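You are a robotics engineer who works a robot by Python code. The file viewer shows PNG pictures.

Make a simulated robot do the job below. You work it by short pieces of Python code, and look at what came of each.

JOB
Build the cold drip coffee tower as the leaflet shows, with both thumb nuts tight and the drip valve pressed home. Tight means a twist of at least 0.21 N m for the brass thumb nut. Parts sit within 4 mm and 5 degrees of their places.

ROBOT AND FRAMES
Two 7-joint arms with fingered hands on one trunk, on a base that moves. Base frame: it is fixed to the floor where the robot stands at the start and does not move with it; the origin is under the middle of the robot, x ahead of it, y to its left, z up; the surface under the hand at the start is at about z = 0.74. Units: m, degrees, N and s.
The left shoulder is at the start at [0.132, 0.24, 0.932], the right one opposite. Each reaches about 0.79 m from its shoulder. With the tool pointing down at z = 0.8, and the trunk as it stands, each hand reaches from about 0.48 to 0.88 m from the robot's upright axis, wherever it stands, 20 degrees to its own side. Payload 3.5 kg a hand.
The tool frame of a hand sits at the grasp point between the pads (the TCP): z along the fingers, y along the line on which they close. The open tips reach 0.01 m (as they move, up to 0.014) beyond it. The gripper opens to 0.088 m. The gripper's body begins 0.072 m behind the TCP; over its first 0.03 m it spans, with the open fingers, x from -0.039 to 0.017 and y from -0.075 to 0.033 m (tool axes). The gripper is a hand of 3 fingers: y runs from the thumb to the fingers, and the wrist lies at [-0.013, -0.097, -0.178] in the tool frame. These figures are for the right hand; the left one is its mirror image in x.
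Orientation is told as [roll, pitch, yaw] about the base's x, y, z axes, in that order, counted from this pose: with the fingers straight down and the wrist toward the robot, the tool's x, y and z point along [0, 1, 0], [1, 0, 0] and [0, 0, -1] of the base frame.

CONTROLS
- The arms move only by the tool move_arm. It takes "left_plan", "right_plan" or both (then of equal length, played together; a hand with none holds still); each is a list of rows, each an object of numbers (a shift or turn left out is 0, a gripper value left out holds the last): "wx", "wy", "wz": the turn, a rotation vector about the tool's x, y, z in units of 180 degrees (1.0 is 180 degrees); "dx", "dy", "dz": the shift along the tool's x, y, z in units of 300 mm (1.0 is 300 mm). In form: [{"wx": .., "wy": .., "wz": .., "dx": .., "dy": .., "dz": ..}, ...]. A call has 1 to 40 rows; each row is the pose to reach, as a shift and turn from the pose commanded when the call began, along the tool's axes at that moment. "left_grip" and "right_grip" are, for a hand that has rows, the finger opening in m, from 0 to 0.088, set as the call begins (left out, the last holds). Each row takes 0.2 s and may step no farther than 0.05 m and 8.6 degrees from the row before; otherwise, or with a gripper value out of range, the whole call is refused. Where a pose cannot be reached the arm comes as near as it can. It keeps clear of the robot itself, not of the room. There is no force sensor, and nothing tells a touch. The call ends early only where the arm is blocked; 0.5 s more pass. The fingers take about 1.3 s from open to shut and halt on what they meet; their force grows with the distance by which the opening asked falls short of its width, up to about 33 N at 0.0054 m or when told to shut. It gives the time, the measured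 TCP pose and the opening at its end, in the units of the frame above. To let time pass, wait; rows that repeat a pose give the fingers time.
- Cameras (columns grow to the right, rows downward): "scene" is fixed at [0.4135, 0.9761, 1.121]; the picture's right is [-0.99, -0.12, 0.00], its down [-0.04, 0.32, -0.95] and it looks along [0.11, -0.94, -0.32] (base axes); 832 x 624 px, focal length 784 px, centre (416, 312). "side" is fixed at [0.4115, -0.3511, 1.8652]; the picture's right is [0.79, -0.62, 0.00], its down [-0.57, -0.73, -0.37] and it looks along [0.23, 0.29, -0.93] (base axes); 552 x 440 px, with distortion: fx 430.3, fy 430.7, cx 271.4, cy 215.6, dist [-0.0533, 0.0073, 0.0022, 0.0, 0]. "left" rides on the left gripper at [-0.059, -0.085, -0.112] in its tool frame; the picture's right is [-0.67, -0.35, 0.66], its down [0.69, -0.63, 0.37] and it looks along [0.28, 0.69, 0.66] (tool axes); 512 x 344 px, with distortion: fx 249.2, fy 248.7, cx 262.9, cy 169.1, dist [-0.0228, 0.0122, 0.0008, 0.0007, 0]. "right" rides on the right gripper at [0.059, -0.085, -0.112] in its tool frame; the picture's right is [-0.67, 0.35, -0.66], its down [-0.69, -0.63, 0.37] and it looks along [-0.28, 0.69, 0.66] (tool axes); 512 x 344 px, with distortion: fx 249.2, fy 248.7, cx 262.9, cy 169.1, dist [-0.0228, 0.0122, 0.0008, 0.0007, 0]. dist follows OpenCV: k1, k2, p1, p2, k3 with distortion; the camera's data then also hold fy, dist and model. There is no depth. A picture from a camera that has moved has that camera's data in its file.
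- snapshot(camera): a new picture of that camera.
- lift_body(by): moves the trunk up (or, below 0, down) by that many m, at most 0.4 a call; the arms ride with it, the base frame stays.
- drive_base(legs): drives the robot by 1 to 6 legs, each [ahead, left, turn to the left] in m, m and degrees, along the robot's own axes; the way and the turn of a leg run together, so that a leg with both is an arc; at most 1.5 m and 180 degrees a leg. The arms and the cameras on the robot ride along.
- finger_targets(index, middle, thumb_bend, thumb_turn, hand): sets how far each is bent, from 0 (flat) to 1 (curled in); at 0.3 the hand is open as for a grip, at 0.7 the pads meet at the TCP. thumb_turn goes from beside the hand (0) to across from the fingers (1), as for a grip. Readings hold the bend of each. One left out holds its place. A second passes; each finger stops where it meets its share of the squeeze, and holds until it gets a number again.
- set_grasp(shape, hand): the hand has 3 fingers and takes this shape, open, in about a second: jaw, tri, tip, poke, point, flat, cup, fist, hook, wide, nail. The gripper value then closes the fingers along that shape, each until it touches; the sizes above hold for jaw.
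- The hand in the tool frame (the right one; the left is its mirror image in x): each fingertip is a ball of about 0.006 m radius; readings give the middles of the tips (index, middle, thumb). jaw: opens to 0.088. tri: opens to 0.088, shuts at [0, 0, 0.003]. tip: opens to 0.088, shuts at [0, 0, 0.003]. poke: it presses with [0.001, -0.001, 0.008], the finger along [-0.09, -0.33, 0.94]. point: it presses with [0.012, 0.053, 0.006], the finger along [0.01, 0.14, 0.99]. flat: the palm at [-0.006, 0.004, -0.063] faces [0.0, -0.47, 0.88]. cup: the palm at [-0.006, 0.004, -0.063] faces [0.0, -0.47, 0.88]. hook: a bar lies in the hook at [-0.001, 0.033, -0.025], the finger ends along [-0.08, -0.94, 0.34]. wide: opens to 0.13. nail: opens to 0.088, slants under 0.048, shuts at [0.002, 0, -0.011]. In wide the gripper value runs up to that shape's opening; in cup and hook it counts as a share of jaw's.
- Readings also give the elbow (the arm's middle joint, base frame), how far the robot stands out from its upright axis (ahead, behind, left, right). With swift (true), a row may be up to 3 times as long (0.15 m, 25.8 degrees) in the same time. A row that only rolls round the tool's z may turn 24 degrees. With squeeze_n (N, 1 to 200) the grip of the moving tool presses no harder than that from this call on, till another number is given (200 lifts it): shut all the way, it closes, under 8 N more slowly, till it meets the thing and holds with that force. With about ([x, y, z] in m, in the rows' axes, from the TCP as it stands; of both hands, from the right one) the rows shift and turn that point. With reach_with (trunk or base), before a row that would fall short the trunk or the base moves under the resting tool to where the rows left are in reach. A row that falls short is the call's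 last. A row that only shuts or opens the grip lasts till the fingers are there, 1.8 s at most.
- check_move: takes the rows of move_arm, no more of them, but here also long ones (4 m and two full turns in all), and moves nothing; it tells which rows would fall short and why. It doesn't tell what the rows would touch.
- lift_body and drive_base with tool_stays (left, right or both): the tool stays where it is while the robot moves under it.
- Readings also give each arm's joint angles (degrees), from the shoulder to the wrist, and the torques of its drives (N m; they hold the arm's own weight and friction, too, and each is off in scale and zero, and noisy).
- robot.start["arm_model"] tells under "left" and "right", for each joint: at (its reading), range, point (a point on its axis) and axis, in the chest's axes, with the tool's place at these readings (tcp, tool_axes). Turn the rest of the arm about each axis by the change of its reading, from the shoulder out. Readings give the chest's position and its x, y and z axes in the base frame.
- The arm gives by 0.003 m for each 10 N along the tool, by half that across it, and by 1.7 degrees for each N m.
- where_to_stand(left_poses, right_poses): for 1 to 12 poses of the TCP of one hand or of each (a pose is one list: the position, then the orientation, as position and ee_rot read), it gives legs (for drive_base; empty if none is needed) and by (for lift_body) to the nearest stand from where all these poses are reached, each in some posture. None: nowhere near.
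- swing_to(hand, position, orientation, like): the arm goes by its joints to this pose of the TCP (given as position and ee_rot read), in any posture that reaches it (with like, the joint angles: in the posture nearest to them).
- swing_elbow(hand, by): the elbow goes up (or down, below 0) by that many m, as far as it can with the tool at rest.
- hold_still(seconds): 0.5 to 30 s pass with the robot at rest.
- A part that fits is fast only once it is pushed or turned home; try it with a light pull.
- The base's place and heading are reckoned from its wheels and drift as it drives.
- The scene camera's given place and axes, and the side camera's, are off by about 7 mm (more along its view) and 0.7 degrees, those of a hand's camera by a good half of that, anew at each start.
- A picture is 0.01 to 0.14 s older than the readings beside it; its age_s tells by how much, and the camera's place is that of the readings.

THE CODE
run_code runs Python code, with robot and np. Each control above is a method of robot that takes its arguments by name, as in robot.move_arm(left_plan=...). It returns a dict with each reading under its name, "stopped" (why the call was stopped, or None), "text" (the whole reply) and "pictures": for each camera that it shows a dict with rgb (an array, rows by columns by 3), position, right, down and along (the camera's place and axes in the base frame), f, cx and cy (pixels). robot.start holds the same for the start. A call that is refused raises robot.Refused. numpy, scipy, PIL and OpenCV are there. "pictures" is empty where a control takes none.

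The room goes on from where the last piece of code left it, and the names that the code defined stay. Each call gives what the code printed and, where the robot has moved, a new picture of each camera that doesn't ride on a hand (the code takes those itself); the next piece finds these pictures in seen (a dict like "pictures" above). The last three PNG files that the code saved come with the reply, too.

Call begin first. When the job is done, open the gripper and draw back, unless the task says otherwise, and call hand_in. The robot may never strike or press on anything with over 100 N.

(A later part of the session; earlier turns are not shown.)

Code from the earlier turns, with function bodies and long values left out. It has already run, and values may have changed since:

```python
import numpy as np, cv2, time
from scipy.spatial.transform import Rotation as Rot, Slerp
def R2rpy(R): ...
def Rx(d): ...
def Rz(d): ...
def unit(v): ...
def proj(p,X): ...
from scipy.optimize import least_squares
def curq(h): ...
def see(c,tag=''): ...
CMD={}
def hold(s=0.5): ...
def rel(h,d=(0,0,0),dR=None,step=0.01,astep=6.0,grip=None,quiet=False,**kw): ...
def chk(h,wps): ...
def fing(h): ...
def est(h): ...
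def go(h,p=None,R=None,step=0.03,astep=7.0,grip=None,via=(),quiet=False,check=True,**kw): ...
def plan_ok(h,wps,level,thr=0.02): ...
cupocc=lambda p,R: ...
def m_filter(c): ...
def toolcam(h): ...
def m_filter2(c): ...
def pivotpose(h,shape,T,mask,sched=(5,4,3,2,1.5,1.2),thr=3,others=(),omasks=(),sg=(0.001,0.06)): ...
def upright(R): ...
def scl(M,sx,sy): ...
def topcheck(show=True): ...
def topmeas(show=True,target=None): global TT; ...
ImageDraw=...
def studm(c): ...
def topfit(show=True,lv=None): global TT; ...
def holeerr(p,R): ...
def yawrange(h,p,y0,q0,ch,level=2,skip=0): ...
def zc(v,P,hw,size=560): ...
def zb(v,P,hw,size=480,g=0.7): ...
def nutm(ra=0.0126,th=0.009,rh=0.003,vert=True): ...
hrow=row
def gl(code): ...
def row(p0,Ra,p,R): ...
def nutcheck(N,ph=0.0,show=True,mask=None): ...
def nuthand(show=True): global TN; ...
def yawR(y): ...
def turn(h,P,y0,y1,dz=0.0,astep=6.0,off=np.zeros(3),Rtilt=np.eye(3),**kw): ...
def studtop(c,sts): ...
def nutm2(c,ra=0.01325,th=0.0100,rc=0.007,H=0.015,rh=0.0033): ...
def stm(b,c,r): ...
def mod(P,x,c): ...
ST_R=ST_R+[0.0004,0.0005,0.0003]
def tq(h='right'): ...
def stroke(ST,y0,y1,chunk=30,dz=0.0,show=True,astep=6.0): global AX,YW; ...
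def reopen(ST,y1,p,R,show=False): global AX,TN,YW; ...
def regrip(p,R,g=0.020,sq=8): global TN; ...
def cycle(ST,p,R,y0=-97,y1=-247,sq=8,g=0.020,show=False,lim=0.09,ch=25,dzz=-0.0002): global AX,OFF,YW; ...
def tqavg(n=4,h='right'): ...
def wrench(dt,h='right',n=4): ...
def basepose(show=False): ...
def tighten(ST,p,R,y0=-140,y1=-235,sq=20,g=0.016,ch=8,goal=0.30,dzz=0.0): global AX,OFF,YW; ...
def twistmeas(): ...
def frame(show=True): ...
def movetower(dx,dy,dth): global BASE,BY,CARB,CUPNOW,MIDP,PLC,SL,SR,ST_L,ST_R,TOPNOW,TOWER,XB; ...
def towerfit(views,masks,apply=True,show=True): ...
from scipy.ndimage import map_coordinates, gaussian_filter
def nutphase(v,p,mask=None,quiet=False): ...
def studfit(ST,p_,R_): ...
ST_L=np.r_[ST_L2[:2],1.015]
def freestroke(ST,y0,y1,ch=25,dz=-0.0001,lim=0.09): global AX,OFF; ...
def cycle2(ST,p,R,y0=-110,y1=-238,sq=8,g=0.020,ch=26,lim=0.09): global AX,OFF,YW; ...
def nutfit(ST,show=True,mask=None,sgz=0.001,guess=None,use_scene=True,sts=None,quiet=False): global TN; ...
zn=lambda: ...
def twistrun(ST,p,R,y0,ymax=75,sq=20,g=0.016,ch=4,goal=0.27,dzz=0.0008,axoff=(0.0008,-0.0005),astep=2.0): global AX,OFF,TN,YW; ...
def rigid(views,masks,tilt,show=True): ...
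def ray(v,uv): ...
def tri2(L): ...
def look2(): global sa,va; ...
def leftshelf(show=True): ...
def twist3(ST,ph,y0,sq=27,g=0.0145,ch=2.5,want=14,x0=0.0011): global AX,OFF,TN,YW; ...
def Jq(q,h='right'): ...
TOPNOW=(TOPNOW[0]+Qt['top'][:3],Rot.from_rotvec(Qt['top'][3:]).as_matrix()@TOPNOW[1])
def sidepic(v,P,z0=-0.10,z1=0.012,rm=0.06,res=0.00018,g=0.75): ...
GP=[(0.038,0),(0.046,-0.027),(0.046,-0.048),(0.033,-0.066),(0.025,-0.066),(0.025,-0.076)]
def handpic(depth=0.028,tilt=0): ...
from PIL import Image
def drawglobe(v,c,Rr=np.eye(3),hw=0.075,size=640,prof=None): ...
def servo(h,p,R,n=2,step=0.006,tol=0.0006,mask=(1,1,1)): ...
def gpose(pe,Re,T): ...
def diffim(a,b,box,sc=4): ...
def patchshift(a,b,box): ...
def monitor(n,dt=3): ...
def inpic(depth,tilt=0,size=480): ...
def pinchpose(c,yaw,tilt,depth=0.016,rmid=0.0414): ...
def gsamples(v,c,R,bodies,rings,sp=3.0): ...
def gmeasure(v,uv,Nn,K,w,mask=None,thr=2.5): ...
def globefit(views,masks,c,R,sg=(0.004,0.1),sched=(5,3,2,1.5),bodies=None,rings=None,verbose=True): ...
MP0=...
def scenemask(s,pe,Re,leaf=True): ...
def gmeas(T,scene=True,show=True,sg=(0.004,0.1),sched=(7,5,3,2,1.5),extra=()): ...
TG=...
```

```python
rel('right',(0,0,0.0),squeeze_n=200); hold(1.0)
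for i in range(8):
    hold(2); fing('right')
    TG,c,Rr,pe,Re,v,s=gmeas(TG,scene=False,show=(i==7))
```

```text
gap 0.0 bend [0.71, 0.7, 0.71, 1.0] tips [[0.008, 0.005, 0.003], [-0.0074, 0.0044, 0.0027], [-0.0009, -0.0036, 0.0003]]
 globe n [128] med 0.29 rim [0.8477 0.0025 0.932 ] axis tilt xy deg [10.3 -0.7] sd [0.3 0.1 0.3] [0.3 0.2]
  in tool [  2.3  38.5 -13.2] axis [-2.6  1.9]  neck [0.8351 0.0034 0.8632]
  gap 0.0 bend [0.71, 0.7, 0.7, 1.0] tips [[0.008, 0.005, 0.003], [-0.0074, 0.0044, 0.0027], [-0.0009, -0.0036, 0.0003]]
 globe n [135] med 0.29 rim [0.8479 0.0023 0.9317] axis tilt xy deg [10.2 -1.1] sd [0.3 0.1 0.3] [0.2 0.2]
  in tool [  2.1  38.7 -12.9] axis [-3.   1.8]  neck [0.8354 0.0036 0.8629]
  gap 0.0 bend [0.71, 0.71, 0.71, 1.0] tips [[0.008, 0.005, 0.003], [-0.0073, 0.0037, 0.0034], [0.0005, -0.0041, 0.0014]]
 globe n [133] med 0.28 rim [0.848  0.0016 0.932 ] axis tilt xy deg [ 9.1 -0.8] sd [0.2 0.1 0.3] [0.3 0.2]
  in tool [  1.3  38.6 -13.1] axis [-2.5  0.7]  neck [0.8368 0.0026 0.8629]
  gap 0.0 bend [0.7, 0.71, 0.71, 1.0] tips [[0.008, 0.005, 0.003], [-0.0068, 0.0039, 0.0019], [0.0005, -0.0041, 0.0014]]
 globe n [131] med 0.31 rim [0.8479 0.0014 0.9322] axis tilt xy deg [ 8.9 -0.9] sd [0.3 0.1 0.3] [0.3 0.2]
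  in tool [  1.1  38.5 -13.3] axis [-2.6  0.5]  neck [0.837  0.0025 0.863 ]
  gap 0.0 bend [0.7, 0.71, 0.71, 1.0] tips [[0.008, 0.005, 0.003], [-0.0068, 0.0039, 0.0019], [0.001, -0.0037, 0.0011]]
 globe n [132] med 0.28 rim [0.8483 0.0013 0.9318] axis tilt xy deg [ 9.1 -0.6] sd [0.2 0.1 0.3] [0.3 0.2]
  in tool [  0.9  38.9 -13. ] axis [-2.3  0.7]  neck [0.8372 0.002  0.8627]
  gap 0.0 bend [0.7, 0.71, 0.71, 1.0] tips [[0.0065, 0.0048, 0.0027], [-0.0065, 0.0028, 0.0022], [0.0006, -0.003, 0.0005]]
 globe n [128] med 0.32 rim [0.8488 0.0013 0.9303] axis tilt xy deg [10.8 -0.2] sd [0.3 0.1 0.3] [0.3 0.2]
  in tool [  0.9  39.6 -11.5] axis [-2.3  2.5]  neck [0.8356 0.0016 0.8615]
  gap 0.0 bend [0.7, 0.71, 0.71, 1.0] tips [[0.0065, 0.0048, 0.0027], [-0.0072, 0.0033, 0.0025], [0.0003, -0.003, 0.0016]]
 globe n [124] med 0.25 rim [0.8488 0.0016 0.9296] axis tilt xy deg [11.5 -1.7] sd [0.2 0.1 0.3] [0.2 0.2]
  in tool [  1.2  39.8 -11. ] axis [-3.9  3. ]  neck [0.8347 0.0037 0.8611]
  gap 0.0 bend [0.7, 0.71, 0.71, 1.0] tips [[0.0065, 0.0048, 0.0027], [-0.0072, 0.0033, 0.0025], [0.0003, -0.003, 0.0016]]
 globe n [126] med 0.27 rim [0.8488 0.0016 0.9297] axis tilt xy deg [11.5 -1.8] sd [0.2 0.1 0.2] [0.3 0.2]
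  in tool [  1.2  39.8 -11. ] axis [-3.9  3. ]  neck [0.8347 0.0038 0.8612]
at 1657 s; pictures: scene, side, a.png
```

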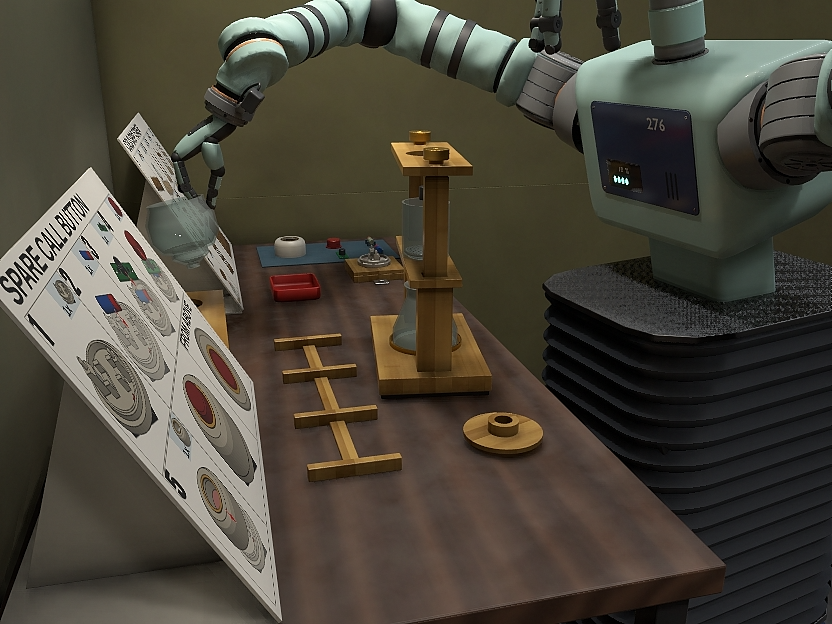

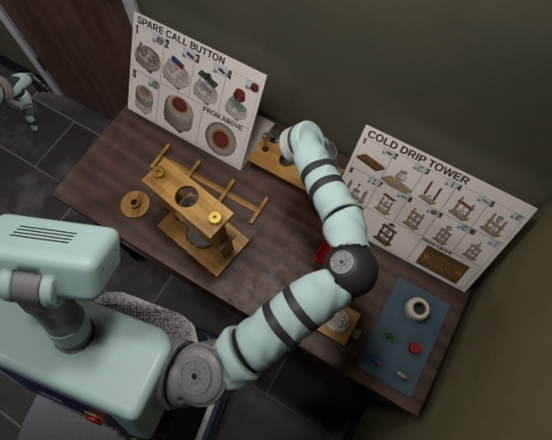

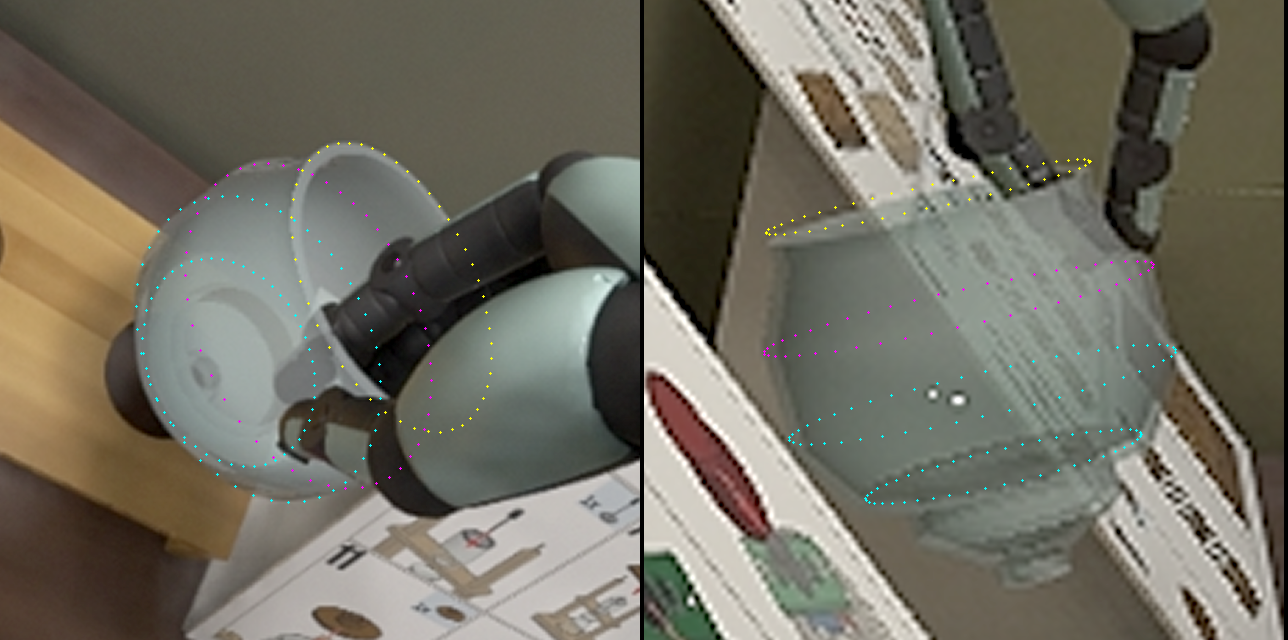

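```python
def pinchloc(T): return np.round(T[1].T@(np.array([0,0,0.002])-T[0])*1e3,1)
def axisfix(Rr):
    a=Rr[:,2]; w=np.cross(a,[0,0,1.]); return Rot.from_rotvec(w/np.linalg.norm(w)*np.arcsin(np.linalg.norm(w))).as_matrix()
print('pinch in globe',np.linalg.norm(pinchloc(TG)[:2]),pinchloc(TG)[2])
Rt_=yawR(10)@Rx(-2.5)
p1_=np.array([0.78,-0.005,0.99]); p2_=np.array([0.64,0.02,1.11])
wps=[(p1_,Rt_),(p2_,Rt_)]
print(chk('right',wps)); plan_ok('right',wps,2)
go('right',p1_,Rt_,step=0.008,astep=1.5); hold(0.5); fing('right')
TG,c,Rr,pe,Re,v,s=gmeas(TG,scene=True,show=False); print('pinch',np.linalg.norm(pinchloc(TG)[:2]),pinchloc(TG)[2])
go('right',p2_,Rt_,step=0.010,astep=1.5); hold(0.5); fing('right')
TG,c,Rr,pe,Re,v,s=gmeas(TG,scene=True,show=True); print('pinch',np.linalg.norm(pinchloc(TG)[:2]),pinchloc(TG)[2])
def sideprof(s,c,Rr,res=0.00015,prof=()):
    n_=np.array(s['position'])-c; ax=Rr[:,2]; e1=unit(np.cross(ax,n_))
    W=int(0.11/res);H=int(0.115/res); Y,Z=np.meshgrid((np.arange(W)-W/2)*res,0.01-np.arange(H)*res)
    X=c+Y.ravel()[:,None]*e1+Z.ravel()[:,None]*ax; uv=proj(s,X)
    img=np.stack([map_coordinates(s['rgb'][...,k].astype(float),[uv[:,1],uv[:,0]],order=3).reshape(H,W) for k in range(3)],-1)
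    im=Image.fromarray((255*(np.clip(img*1.3,0,255)/255)**0.8).astype(np.uint8)); d=ImageDraw.Draw(im)
    for z in range(0,105,10):
        y=(0.01+z/1e3)/res; d.line([(0,y),(15,y)],fill='white'); d.text((18,y-5),str(z),fill='white')
    for x in range(-50,51,10):
        xx=x/1e3/res+W/2; d.line([(xx,H-15),(xx,H)],fill='white'); d.text((xx-6,H-28),str(x),fill='white')
    for sg in(-1,1):
        for r_,z_ in prof:
            x,y=sg*r_/res+W/2,(0.01-z_)/res; d.ellipse([x-2,y-2,x+2,y+2],fill=(255,255,0))
    return im
sideprof(s,c,Rr,prof=GP).save('b.png')
```

```text
pinch in globe 39.134256093606794 -15.0
every row is in reach
right fingertips at the last pose, as now bent (base frame): [[0.64, 0.021, 1.109], [0.64, 0.007, 1.109], [0.633, 0.013, 1.11]]
  planned clearance tower/leaflets [0.083 0.069] [ 152.   66. -103.  108. -119.  104. -123.]
  gap 0.0 bend [0.71, 0.71, 0.71, 1.0] tips [[0.0065, 0.0048, 0.0027], [-0.0072, 0.0033, 0.0025], [0.0003, -0.003, 0.0016]]
 globe n [131, 53] med 0.35 rim [0.8175 0.0034 1.0018] axis tilt xy deg [ 3.7 -4.2] sd [0.1 0.1 0.1] [0.2 0.2]
  in tool [ 3.  40.  -9.6] axis [-4.4  5.3]  neck [0.813  0.0086 0.9322]
pinch 39.01179308875715 -14.9
  off by [-3.  -2.7  1.2] [ 0.38  0.17 -0.01]
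  gap 0.0 bend [0.71, 0.71, 0.71, 1.0] tips [[0.0065, 0.0048, 0.0027], [-0.0072, 0.0033, 0.0025], [0.0003, -0.003, 0.0016]]
 globe n [130, 46] med 0.29 rim [0.674  0.0275 1.1234] axis tilt xy deg [ 4.8 -3. ] sd [0.1 0.1 0.1] [0.2 0.1]
  in tool [  3.8  37.8 -11.3] axis [-3.5  6.6]  neck [0.6682 0.0312 1.0537]
pinch 36.37856511738746 -17.3
at 1665 s; pictures: scene, side, a.png, b.png
```

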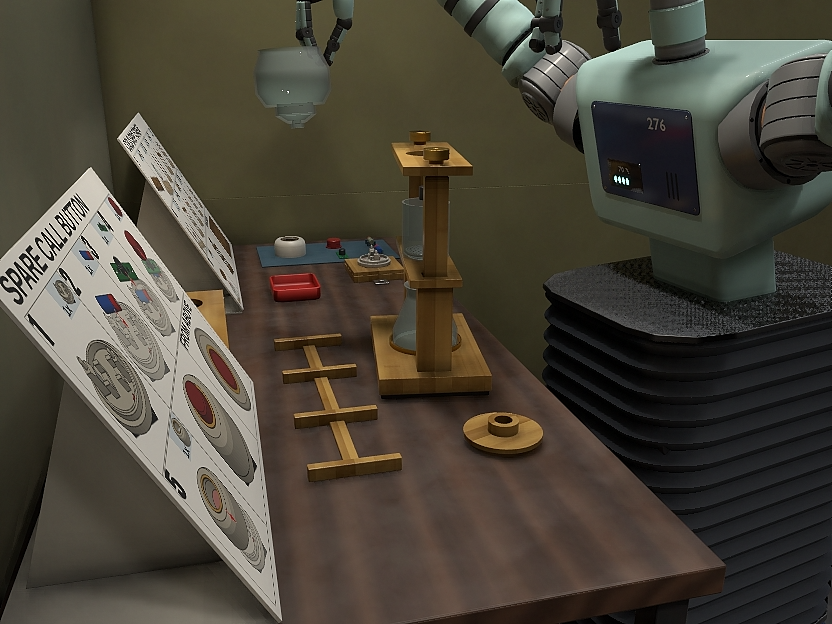

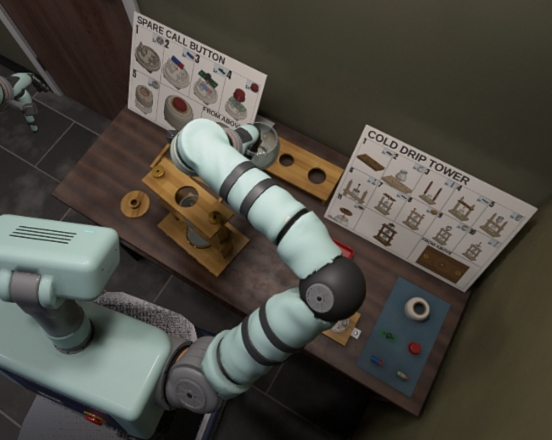

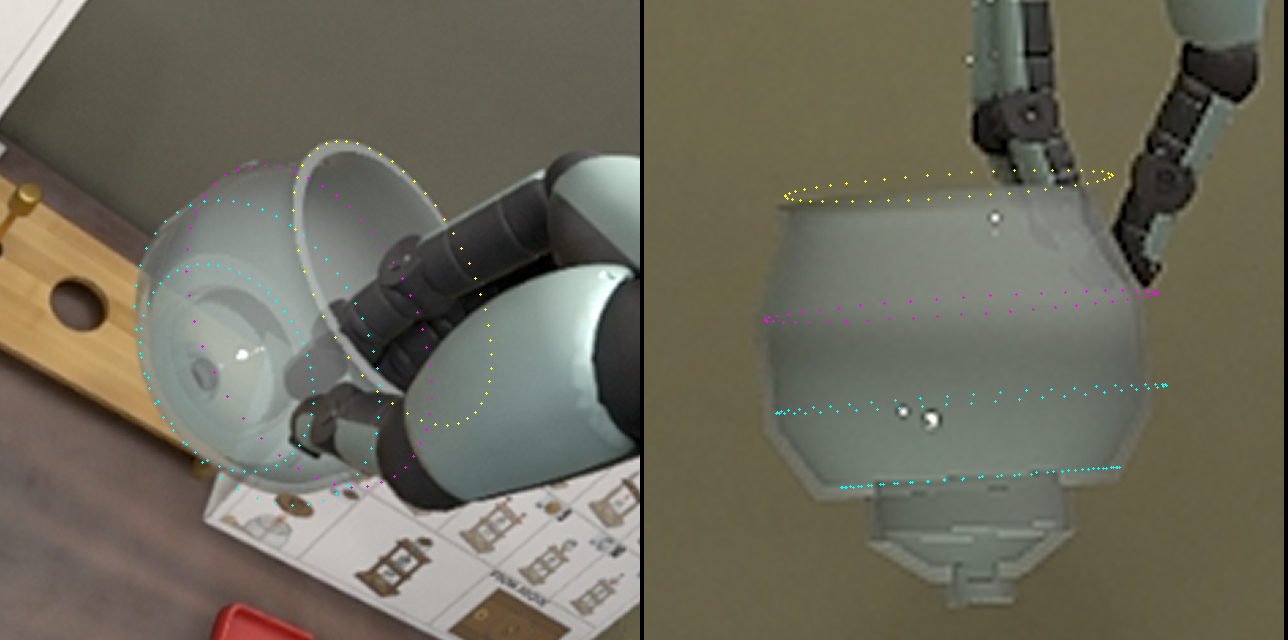

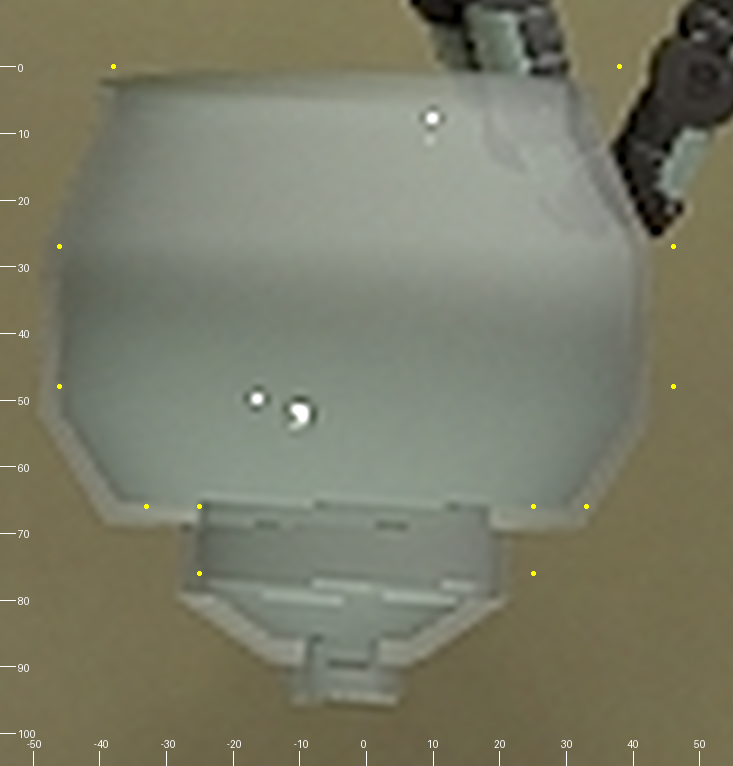

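```python
GP=[(0.0375,0),(0.0455,-0.025),(0.0455,-0.0505),(0.036,-0.0675),(0.0243,-0.0675),(0.0243,-0.0785),(0.010,-0.088),(0.008,-0.094)]
GBOD=[GP[:4],GP[4:7],[(0.008,-0.088),(0.008,-0.094)]]; GRING=[(0.0377,0,-1),(0.0352,0,+1)]
def gmeasure(v,uv,Nn,K,w,mask=None,thr=2.5,outer=True):
    if 'sm' not in v: v['sm']=np.stack([gaussian_filter(v['rgb'][...,k].astype(float),0.6) for k in range(3)],-1)
    I=v['sm']; Hh,Ww=I.shape[:2]; t=np.arange(-w-1,w+1.01,0.25); out=np.full(len(uv),np.nan)
    for i in range(len(uv)):
        tg=np.array([-Nn[i,1],Nn[i,0]]); Pq=uv[i]+t[:,None]*Nn[i]
        if Pq.min()<1 or Pq[:,0].max()>Ww-2 or Pq[:,1].max()>Hh-2: continue
        if mask is not None and mask[np.round(Pq[:,1]).astype(int),np.round(Pq[:,0]).astype(int)].any(): continue
        pr=np.mean([np.stack([map_coordinates(I[...,k],[(Pq+s_*tg)[:,1],(Pq+s_*tg)[:,0]],order=1) for k in range(3)],-1) for s_ in(-1,0,1)],0)
        g=(pr[4:]-pr[:-4]); tt=t[2:-2]
        gm=np.linalg.norm(g,axis=1)/np.sqrt(3) if K[i] in (0,3) else K[i]*g.mean(1)
        pk=[j for j in range(1,len(gm)-1) if gm[j]>=gm[j-1] and gm[j]>gm[j+1] and gm[j]>thr]
        if not pk: continue
        if K[i]==0 and outer:
            mx=max(gm[j] for j in pk); pk=[j for j in pk if gm[j]>0.4*mx]; j=pk[-1]
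        else: j=max(pk,key=lambda j:gm[j]*np.exp(-0.5*(tt[j]/w)**2))
        den=gm[j-1]-2*gm[j]+gm[j+1]; out[i]=tt[j]+(0.25*0.5*(gm[j-1]-gm[j+1])/den if den<0 else 0)
    return out
c_s,R_s,D=globefit([s],[scenemask(s,pe,Re)],c,Rr,sg=(0.004,0.03),sched=(6,4,3,2))
c_h,R_h,D=globefit([v],[MP0],c,Rr,sg=(0.004,0.1),sched=(6,4,3,2))
c,Rr,D=globefit([v,s],[MP0,scenemask(s,pe,Re)],c_s,Rr,sg=(0.004,0.1),sched=(5,3,2))
TG=(Re.T@(c-pe),Re.T@Rr); print(TG[0]*1e3,pinchloc(TG))
hrow([drawglobe(v,c,Rr,hw=0.08),sideprof(s,c,Rr,prof=GP).resize((612,640))],'a.png')
```

```text
globe n [87] med 0.28 rim [0.6799 0.0144 1.1201] axis tilt xy deg [ 4.5 -4.3] sd [0.6 2.2 0.3] [0.4 0.2]
 globe n [137] med 0.38 rim [0.6781 0.028  1.1206] axis tilt xy deg [ 3.8 -3.3] sd [0.3 0.1 0.2] [0.2 0.1]
 globe n [63, 88] med 0.56 rim [0.6783 0.0199 1.121 ] axis tilt xy deg [ 4.1 -3.4] sd [0.1 0.2 0.1] [0.4 0.2]
[-4.449  40.5887 -8.8137] [-39.3  -2.9 -15.2]
at 1665 s; pictures: a.png
```

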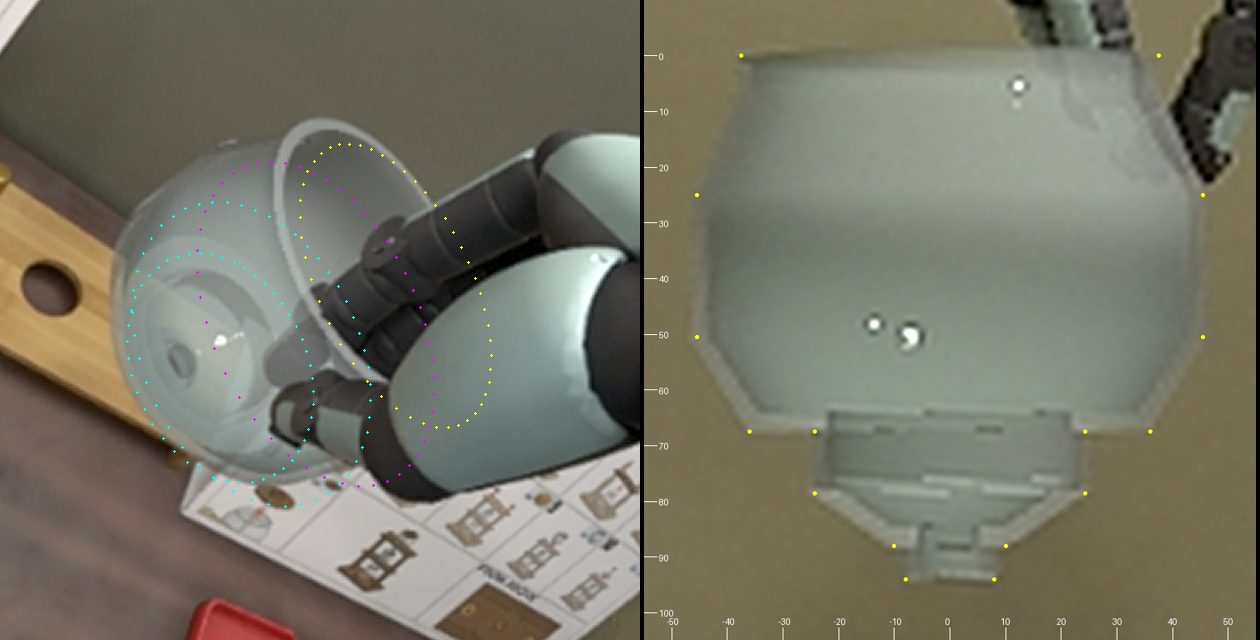

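```python
def gmeas(T,scene=True,show=True,sg=(0.004,0.1),sched=(7,5,3,2),extra=(),verbose=True):
    pe,Re,v=est('right'); s=see('scene'); c,Rr=gpose(pe,Re,T)
    c,Rr,D=globefit([v],[MP0],c,Rr,sg=sg,sched=sched,verbose=verbose and not scene)
    if scene: c,Rr,D=globefit([v,s],[MP0,scenemask(s,pe,Re)],c,Rr,sg=sg,sched=(4,3,2),verbose=verbose)
    T=(Re.T@(c-pe),Re.T@Rr); pl_=pinchloc(T)
    if verbose: print('  in tool',np.round(T[0]*1e3,1),'axis',np.round(np.degrees(T[1][:2,2]),1),' neck',np.round(c+Rr@[0,0,-0.0785],4),'pinch r,z',round(np.hypot(*pl_[:2]),1),pl_[2])
    if show: hrow([drawglobe(v,c,Rr,hw=0.08),sideprof(s,c,Rr,prof=GP).resize((612,640))],'a.png')
    return T,c,Rr,pe,Re,v,s
TG=(Re.T@(c_h-pe),Re.T@R_h)
TG,c,Rr,pe,Re,v,s=gmeas(TG,show=False)
def gmove(c,Rr,neck_t,gain=1.0,step=0.004,astep=1.5,level=True):
    dR=axisfix(Rr) if level else np.eye(3)
    dR=Rot.from_rotvec(gain*Rot.from_matrix(dR).as_rotvec()).as_matrix()
    nk=c+Rr@[0,0,-0.0785]; pc_,Rc_=CMD['right']
    go('right',neck_t+dR@(pc_-nk),dR@Rc_,step=step,astep=astep,quiet=True,check=False); hold(0.6)
HC=TOPNOW[0].copy()
gmove(c,Rr,HC+[0.09,-0.01,0.045],step=0.008)
TG,c,Rr,pe,Re,v,s=gmeas(TG,show=False)
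gmove(c,Rr,HC+[0.0,0.0,0.040],step=0.008)
TG,c,Rr,pe,Re,v,s=gmeas(TG); fing('right'); print(curq('right'),R2rpy(Re))
def drawshelf(v,P,Rs,sc=2):
    im=Image.fromarray(v['rgb']).resize((v['rgb'].shape[1]*sc,v['rgb'].shape[0]*sc),Image.LANCZOS); d=ImageDraw.Draw(im)
    a=np.linspace(0,2*np.pi,40); t=np.linspace(-1,1,30)
    L=[np.stack([0.026*np.cos(a),0.026*np.sin(a),0*a],1)]
    for z in(0,-0.01):
        L+=[np.stack([0*t+sx*0.0365,t*0.105,0*t+z],1) for sx in(-1,1)]+[np.stack([t[::3]*0.0365,0*t[::3]+sy*0.105,0*t[::3]+z],1) for sy in(-1,1)]
    for q in proj(v,P+np.concatenate(L)@Rs.T): 
        x,y=(q+0.5)*sc-0.5; d.ellipse([x-1,y-1,x+1,y+1],fill=(0,255,0))
    return im
drawshelf(v,*TOPNOW).save('b.png')
```

```text
globe n [137, 86] med 0.36 rim [0.6769 0.028  1.1216] axis tilt xy deg [ 4.2 -2.9] sd [0.1 0.1 0.1] [0.2 0.1]
  in tool [ 3.8 40.6 -9.4] axis [-3.2  6. ]  neck [0.6711 0.032  1.0434] pinch r,z 39.5 -15.3
 globe n [137, 94] med 0.42 rim [0.5958 0.0578 1.1284] axis tilt xy deg [-0.1  0. ] sd [0.1 0.1 0.1] [0.2 0.1]
  in tool [ 4.  41.4 -8.3] axis [-3.5  6. ]  neck [0.5959 0.0578 1.0499] pinch r,z 40.4 -14.3
 globe n [140, 92] med 0.31 rim [0.5058 0.0654 1.1254] axis tilt xy deg [0.2 0.2] sd [0.1 0.1 0.1] [0.1 0.1]
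  in tool [ 4.1 41.2 -8.7] axis [-3.3  6.3]  neck [0.5055 0.0652 1.0469] pinch r,z 40.0 -14.8
  gap 0.0 bend [0.71, 0.71, 0.71, 1.0] tips [[0.0065, 0.0048, 0.0027], [-0.0072, 0.0033, 0.0025], [0.0003, -0.003, 0.0016]]
[ 157.9   47.   -88.1  115.7 -117.8  124.3 -108.3] [-3.5013 -6.0558 10.4828]
at 1672 s; pictures: scene, side, a.png, b.png
```

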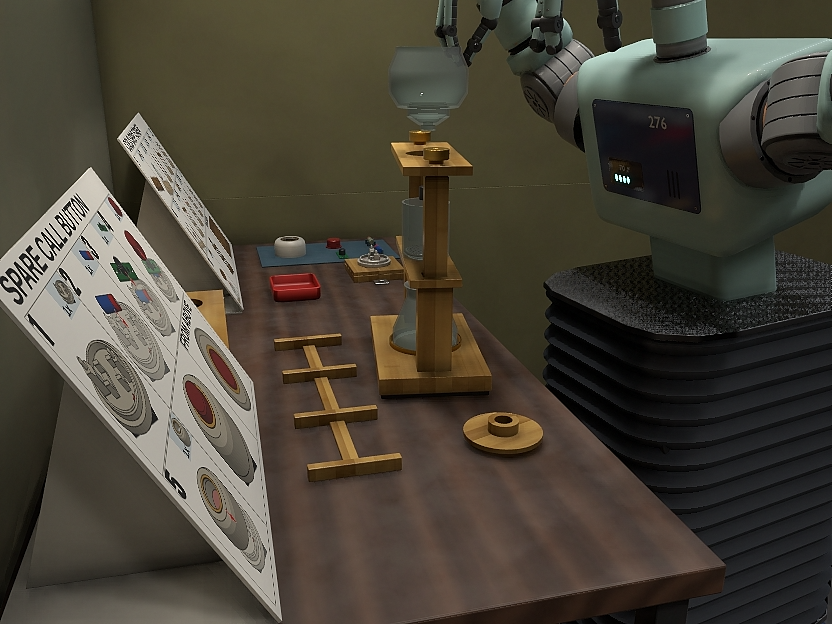

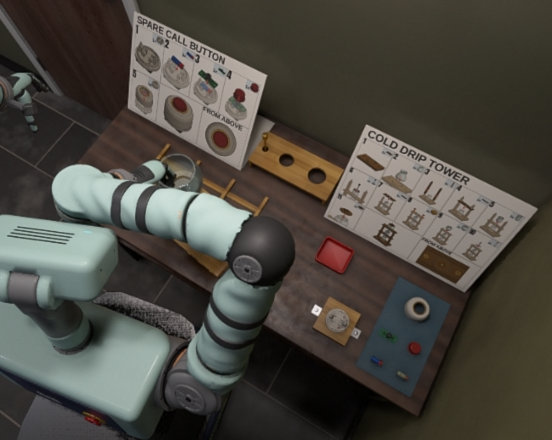

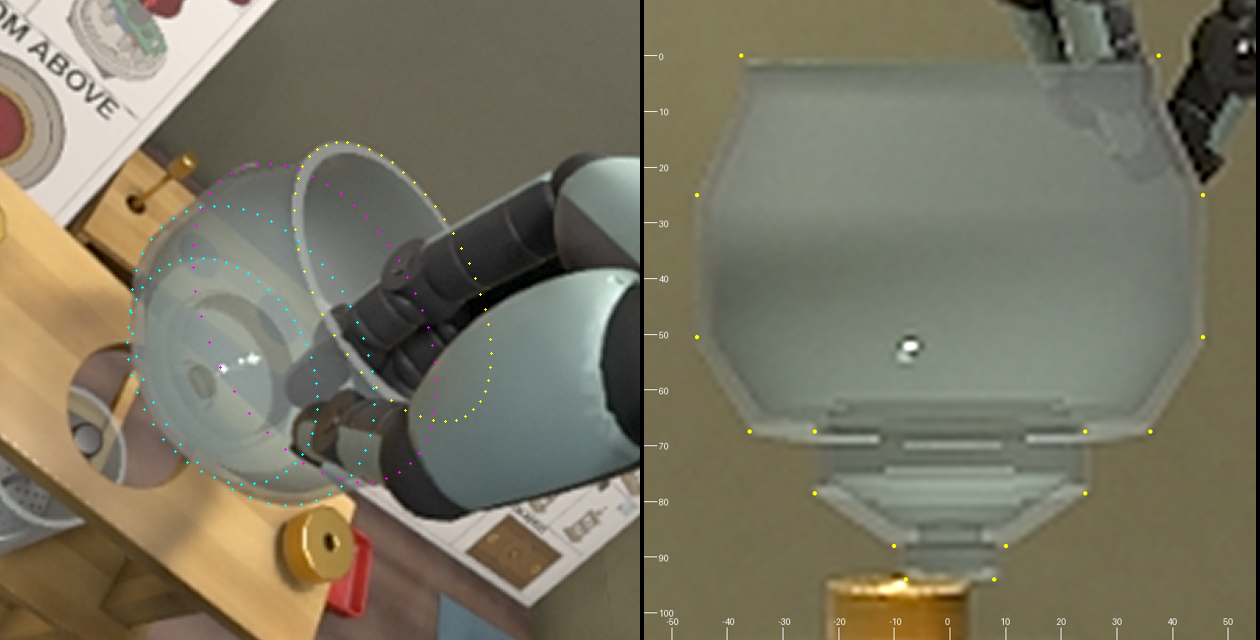

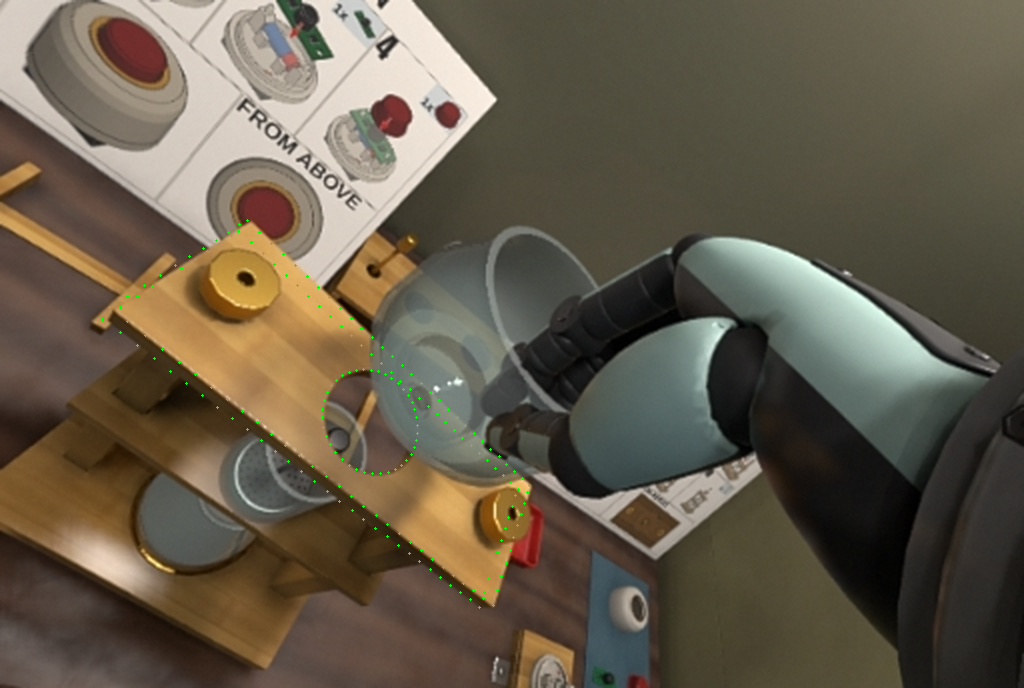

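```python
def shelfsamples(v,P,Rs,hx=0.0365,hy=0.105,rh=0.0255):
    cam=Rs.T@(np.array(v['position'])-P); L=[];T=[]
    t=np.linspace(-0.95,0.95,30); t2=np.linspace(-0.9,0.9,12)
    for sx in(-1,1):
        for z in ([0,-0.01] if cam[0]*sx>hx+0.01 else [0]):
            L+=[(sx*hx,a*hy,z) for a in t]; T+=[(0,1,0)]*len(t)
    for sy in(-1,1):
        for z in ([0,-0.01] if cam[1]*sy>hy+0.01 else [0]):
            L+=[(a*hx,sy*hy,z) for a in t2]; T+=[(1,0,0)]*len(t2)
    if cam[1]>hy+0.2:
        for sx in(-1,1): L+=[(sx*hx,hy,z) for z in(-0.003,-0.005,-0.007)]; T+=[(0,0,1)]*3
    for a in np.linspace(0,2*np.pi,40,endpoint=False): L.append((rh*np.cos(a),rh*np.sin(a),0)); T.append((-np.sin(a),np.cos(a),0))
    L=np.array(L);T=np.array(T,float); uv=proj(v,P+L@Rs.T); tg=proj(v,P+(L+1e-4*T)@Rs.T)-uv; tg/=np.linalg.norm(tg,axis=1)[:,None]
    return L,np.stack([tg[:,1],-tg[:,0]],1)
def hullm(v,X,pad=2):
    m=np.zeros(v['rgb'].shape[:2],np.uint8); cv2.fillConvexPoly(m,cv2.convexHull(np.round(proj(v,X)).astype(np.int32)),1)
    return cv2.dilate(m,np.ones((2*pad+1,2*pad+1),np.uint8))>0
def revpts(c,Rr,prof):
    a=np.linspace(0,2*np.pi,40); return c+np.concatenate([np.stack([r_*np.cos(a),r_*np.sin(a),0*a+z_],1) for r_,z_ in prof])@Rr.T
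def nutmask(v):
    m=np.zeros(v['rgb'].shape[:2],bool)
    for st_ in (ST_L,ST_R): m|=hullm(v,revpts(np.array([st_[0],st_[1],1.021]),np.eye(3),[(0.015,0),(0.015,-0.015)]),1)
    return m
def shelfreg(v,mask,sg=0.003,sched=(4,2.5,1.5),verbose=True):
    P,Rs=TOPNOW; x=np.zeros(4); m=mask|nutmask(v)
    for w in sched:
        Rr_=Rz(np.degrees(x[3]))@Rs
        L,Nn=shelfsamples(v,P+x[:3],Rr_); uv=proj(v,P+x[:3]+L@Rr_.T); o=gmeasure(v,uv,Nn,np.full(len(L),3),w,m,thr=3); ok=~np.isnan(o); q=uv[ok]+o[ok,None]*Nn[ok]
        f=lambda x: np.r_[((proj(v,P+x[:3]+L[ok]@(Rz(np.degrees(x[3]))@Rs).T)-q)*Nn[ok]).sum(1)/0.4,x[:3]/sg,x[3]/0.004]
        rs=least_squares(f,x,loss='cauchy',f_scale=max(1,w/1.5),x_scale=1e-3); x=rs.x
    if verbose: print('  shelf n',ok.sum(),'med',round(np.median(np.abs(rs.fun))*0.4,2),'off',np.round(x[:3]*1e3,1),round(np.degrees(x[3]),2),'sd',np.round(np.sqrt(np.diag(np.linalg.inv(rs.jac.T@rs.jac)))[:3]*1e3,1))
    return x[:3]
def shifted(v,d):
    w=dict(v); w['position']=np.array(v['position'])-d; return w
def gtower(T,show=True):
    pe,Re,v=est('right'); s=see('scene'); c,Rr=gpose(pe,Re,T)
    c,Rr,D=globefit([v],[MP0],c,Rr,sched=(7,5,3,2),verbose=False)
    gm=lambda w: hullm(w,revpts(c,Rr,GP[:4]),2)|hullm(w,revpts(c,Rr,GP[4:]),2)
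    dv=shelfreg(v,MP0|gm(v)); ds=shelfreg(s,gm(s),sg=0.001)
    v2,s2=shifted(v,dv),shifted(s,ds)
    ms=scenemask(s2,pe-dv,Re)|hullm(s2,TOPNOW[0]+np.array([(a*0.0365,b*0.105,z) for a in(-1,1) for b in(-1,1) for z in(0,-0.01)])@TOPNOW[1].T,1)|nutmask(s2)
    c,Rr,D=globefit([v2,s2],[MP0,ms],c-dv,Rr,sched=(4,3,2))
    T=(Re.T@(c+dv-pe),Re.T@Rr); nk=c+Rr@[0,0,-0.0785]; pl_=pinchloc(T)
    print('  neck-hole mm',np.round((nk-TOPNOW[0])*1e3,1),'bottom',np.round((c+Rr@[0,0,-0.0675]-TOPNOW[0])*1e3,1),'pinch r,z',round(np.hypot(*pl_[:2]),1),pl_[2])
    if show: hrow([drawglobe(v2,c,Rr,hw=0.08),sideprof(s2,c,Rr,prof=GP).resize((612,640)),drawshelf(s2,*TOPNOW,sc=5).crop((1830,300,2470,940))],'a.png')
    return T,c,Rr,pe,Re,v2,s2
TG,c,Rr,pe,Re,v,s=gtower(TG,show=False)
gmove(c,Rr,HC+[0,0,0.012],gain=0.7)
TG,c,Rr,pe,Re,v,s=gtower(TG)
drawshelf(v,*TOPNOW).save('b.png')
```

```text
shelf n 98 med 0.27 off [ 0.3 -0.8 -0.3] -0.18 sd [0.2 0.1 0.3]
  shelf n 130 med 0.13 off [ 0.2  0.2 -0.1] -0.1 sd [0.1 0.9 0.1]
 globe n [140, 87] med 0.34 rim [0.5055 0.066  1.1255] axis tilt xy deg [ 0.1 -0.3] sd [0.1 0.1 0.1] [0.2 0.1]
  neck-hole mm [-0.   0.1 41.2] bottom [-0.   0.1 52.2] pinch r,z 40.0 -14.6
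  shelf n 79 med 0.3 off [ 0.2 -0.6  0.5] -0.34 sd [0.2 0.2 0.3]
  shelf n 118 med 0.13 off [ 0.2  0.1 -0. ] -0.08 sd [0.1 0.9 0.2]
 globe n [141, 59] med 0.37 rim [0.5045 0.0652 1.096 ] axis tilt xy deg [ 0.  -0.3] sd [0.1 0.1 0.1] [0.2 0.1]
  neck-hole mm [-0.9 -0.6 11.7] bottom [-0.9 -0.7 22.7] pinch r,z 39.9 -14.6
at 1675 s; pictures: scene, side, a.png, b.png
```

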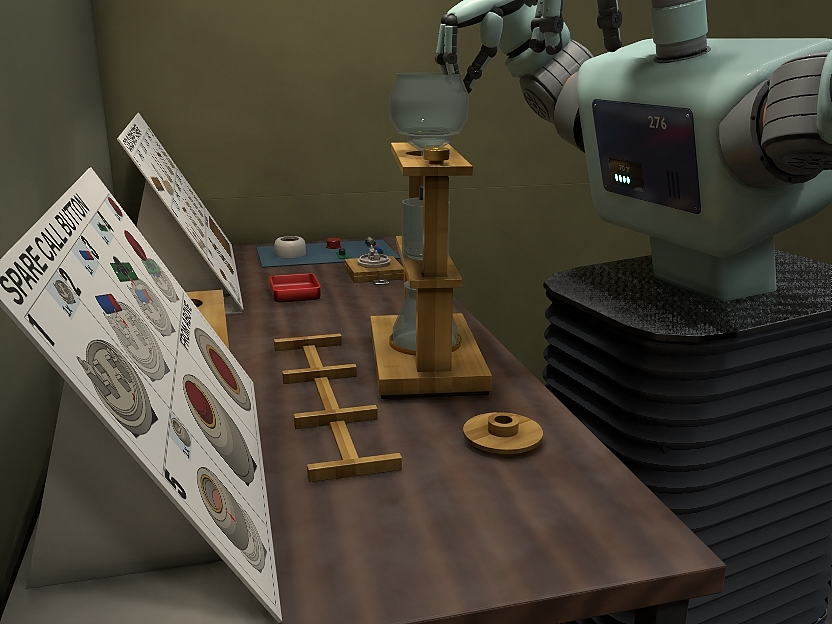

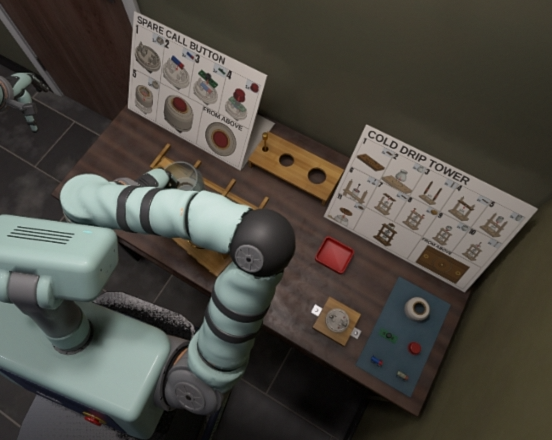

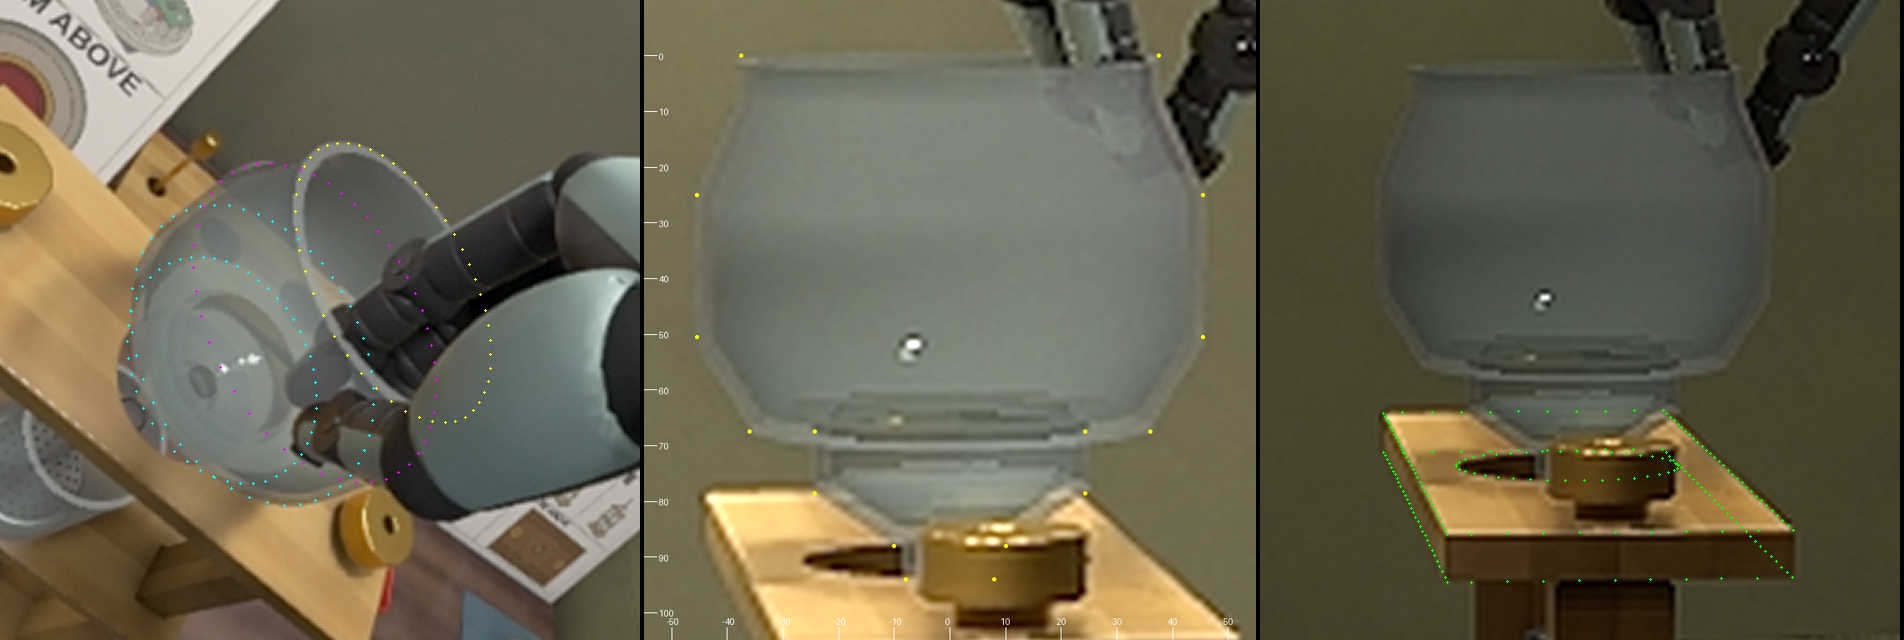

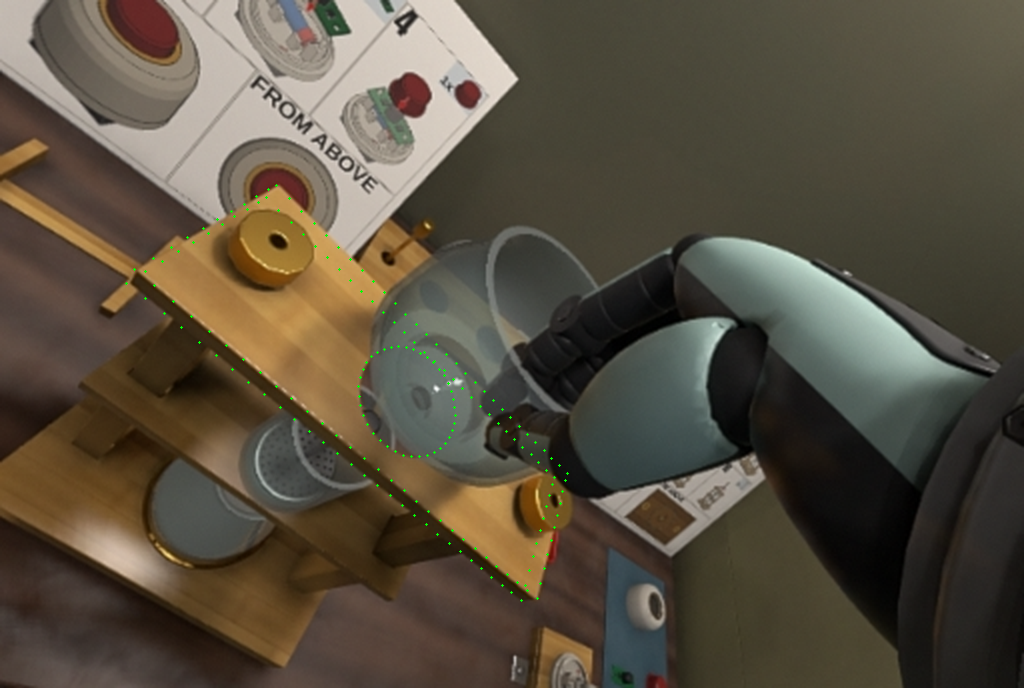

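```python
gmove(c,Rr,HC+[0,0,0.003],gain=0.5,step=0.003)
TG,c,Rr,pe,Re,v,s=gtower(TG,show=False)
nk=c+Rr@[0,0,-0.0785]-HC
if np.hypot(*nk[:2])>0.0009:
    gmove(c,Rr,HC+[0,0,0.002],gain=0.3,step=0.002)
    TG,c,Rr,pe,Re,v,s=gtower(TG,show=False); nk=c+Rr@[0,0,-0.0785]-HC
if np.hypot(*nk[:2])<0.0013:
    gmove(c,Rr,HC+[0,0,-0.003],gain=0.0,step=0.0015)
TG,c,Rr,pe,Re,v,s=gtower(TG); fing('right')
```

```text
shelf n 77 med 0.35 off [ 0.6 -0.4 -0. ] -0.26 sd [0.2 0.1 0.3]
  shelf n 104 med 0.13 off [0.2 0.1 0. ] -0.1 sd [0.2 0.9 0.2]
 globe n [141, 47] med 0.32 rim [0.5053 0.0657 1.0882] axis tilt xy deg [ 0.3 -0.2] sd [0.1 0.1 0.1] [0.2 0.1]
  neck-hole mm [-0.4 -0.2  3.9] bottom [-0.4 -0.3 14.9] pinch r,z 40.0 -14.7
  shelf n 78 med 0.33 off [-0.1 -0.8 -0.5] -0.24 sd [0.2 0.1 0.2]
  shelf n 61 med 0.12 off [  1.7 -48.7  -7.6] -0.22 sd [0.4 3.4 0.5]
 globe n [139, 31] med 0.33 rim [0.5078 0.0666 1.0802] axis tilt xy deg [-0.1  0. ] sd [0.2 0.1 0.1] [0.2 0.1]
  neck-hole mm [ 2.5  0.3 -4.1] bottom [2.5 0.3 6.9] pinch r,z 41.3 -13.5
  gap 0.0 bend [0.71, 0.71, 0.71, 1.0] tips [[0.0065, 0.0048, 0.0027], [-0.0072, 0.0033, 0.0025], [0.0003, -0.003, 0.0016]]
at 1679 s; pictures: scene, side, a.png
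```

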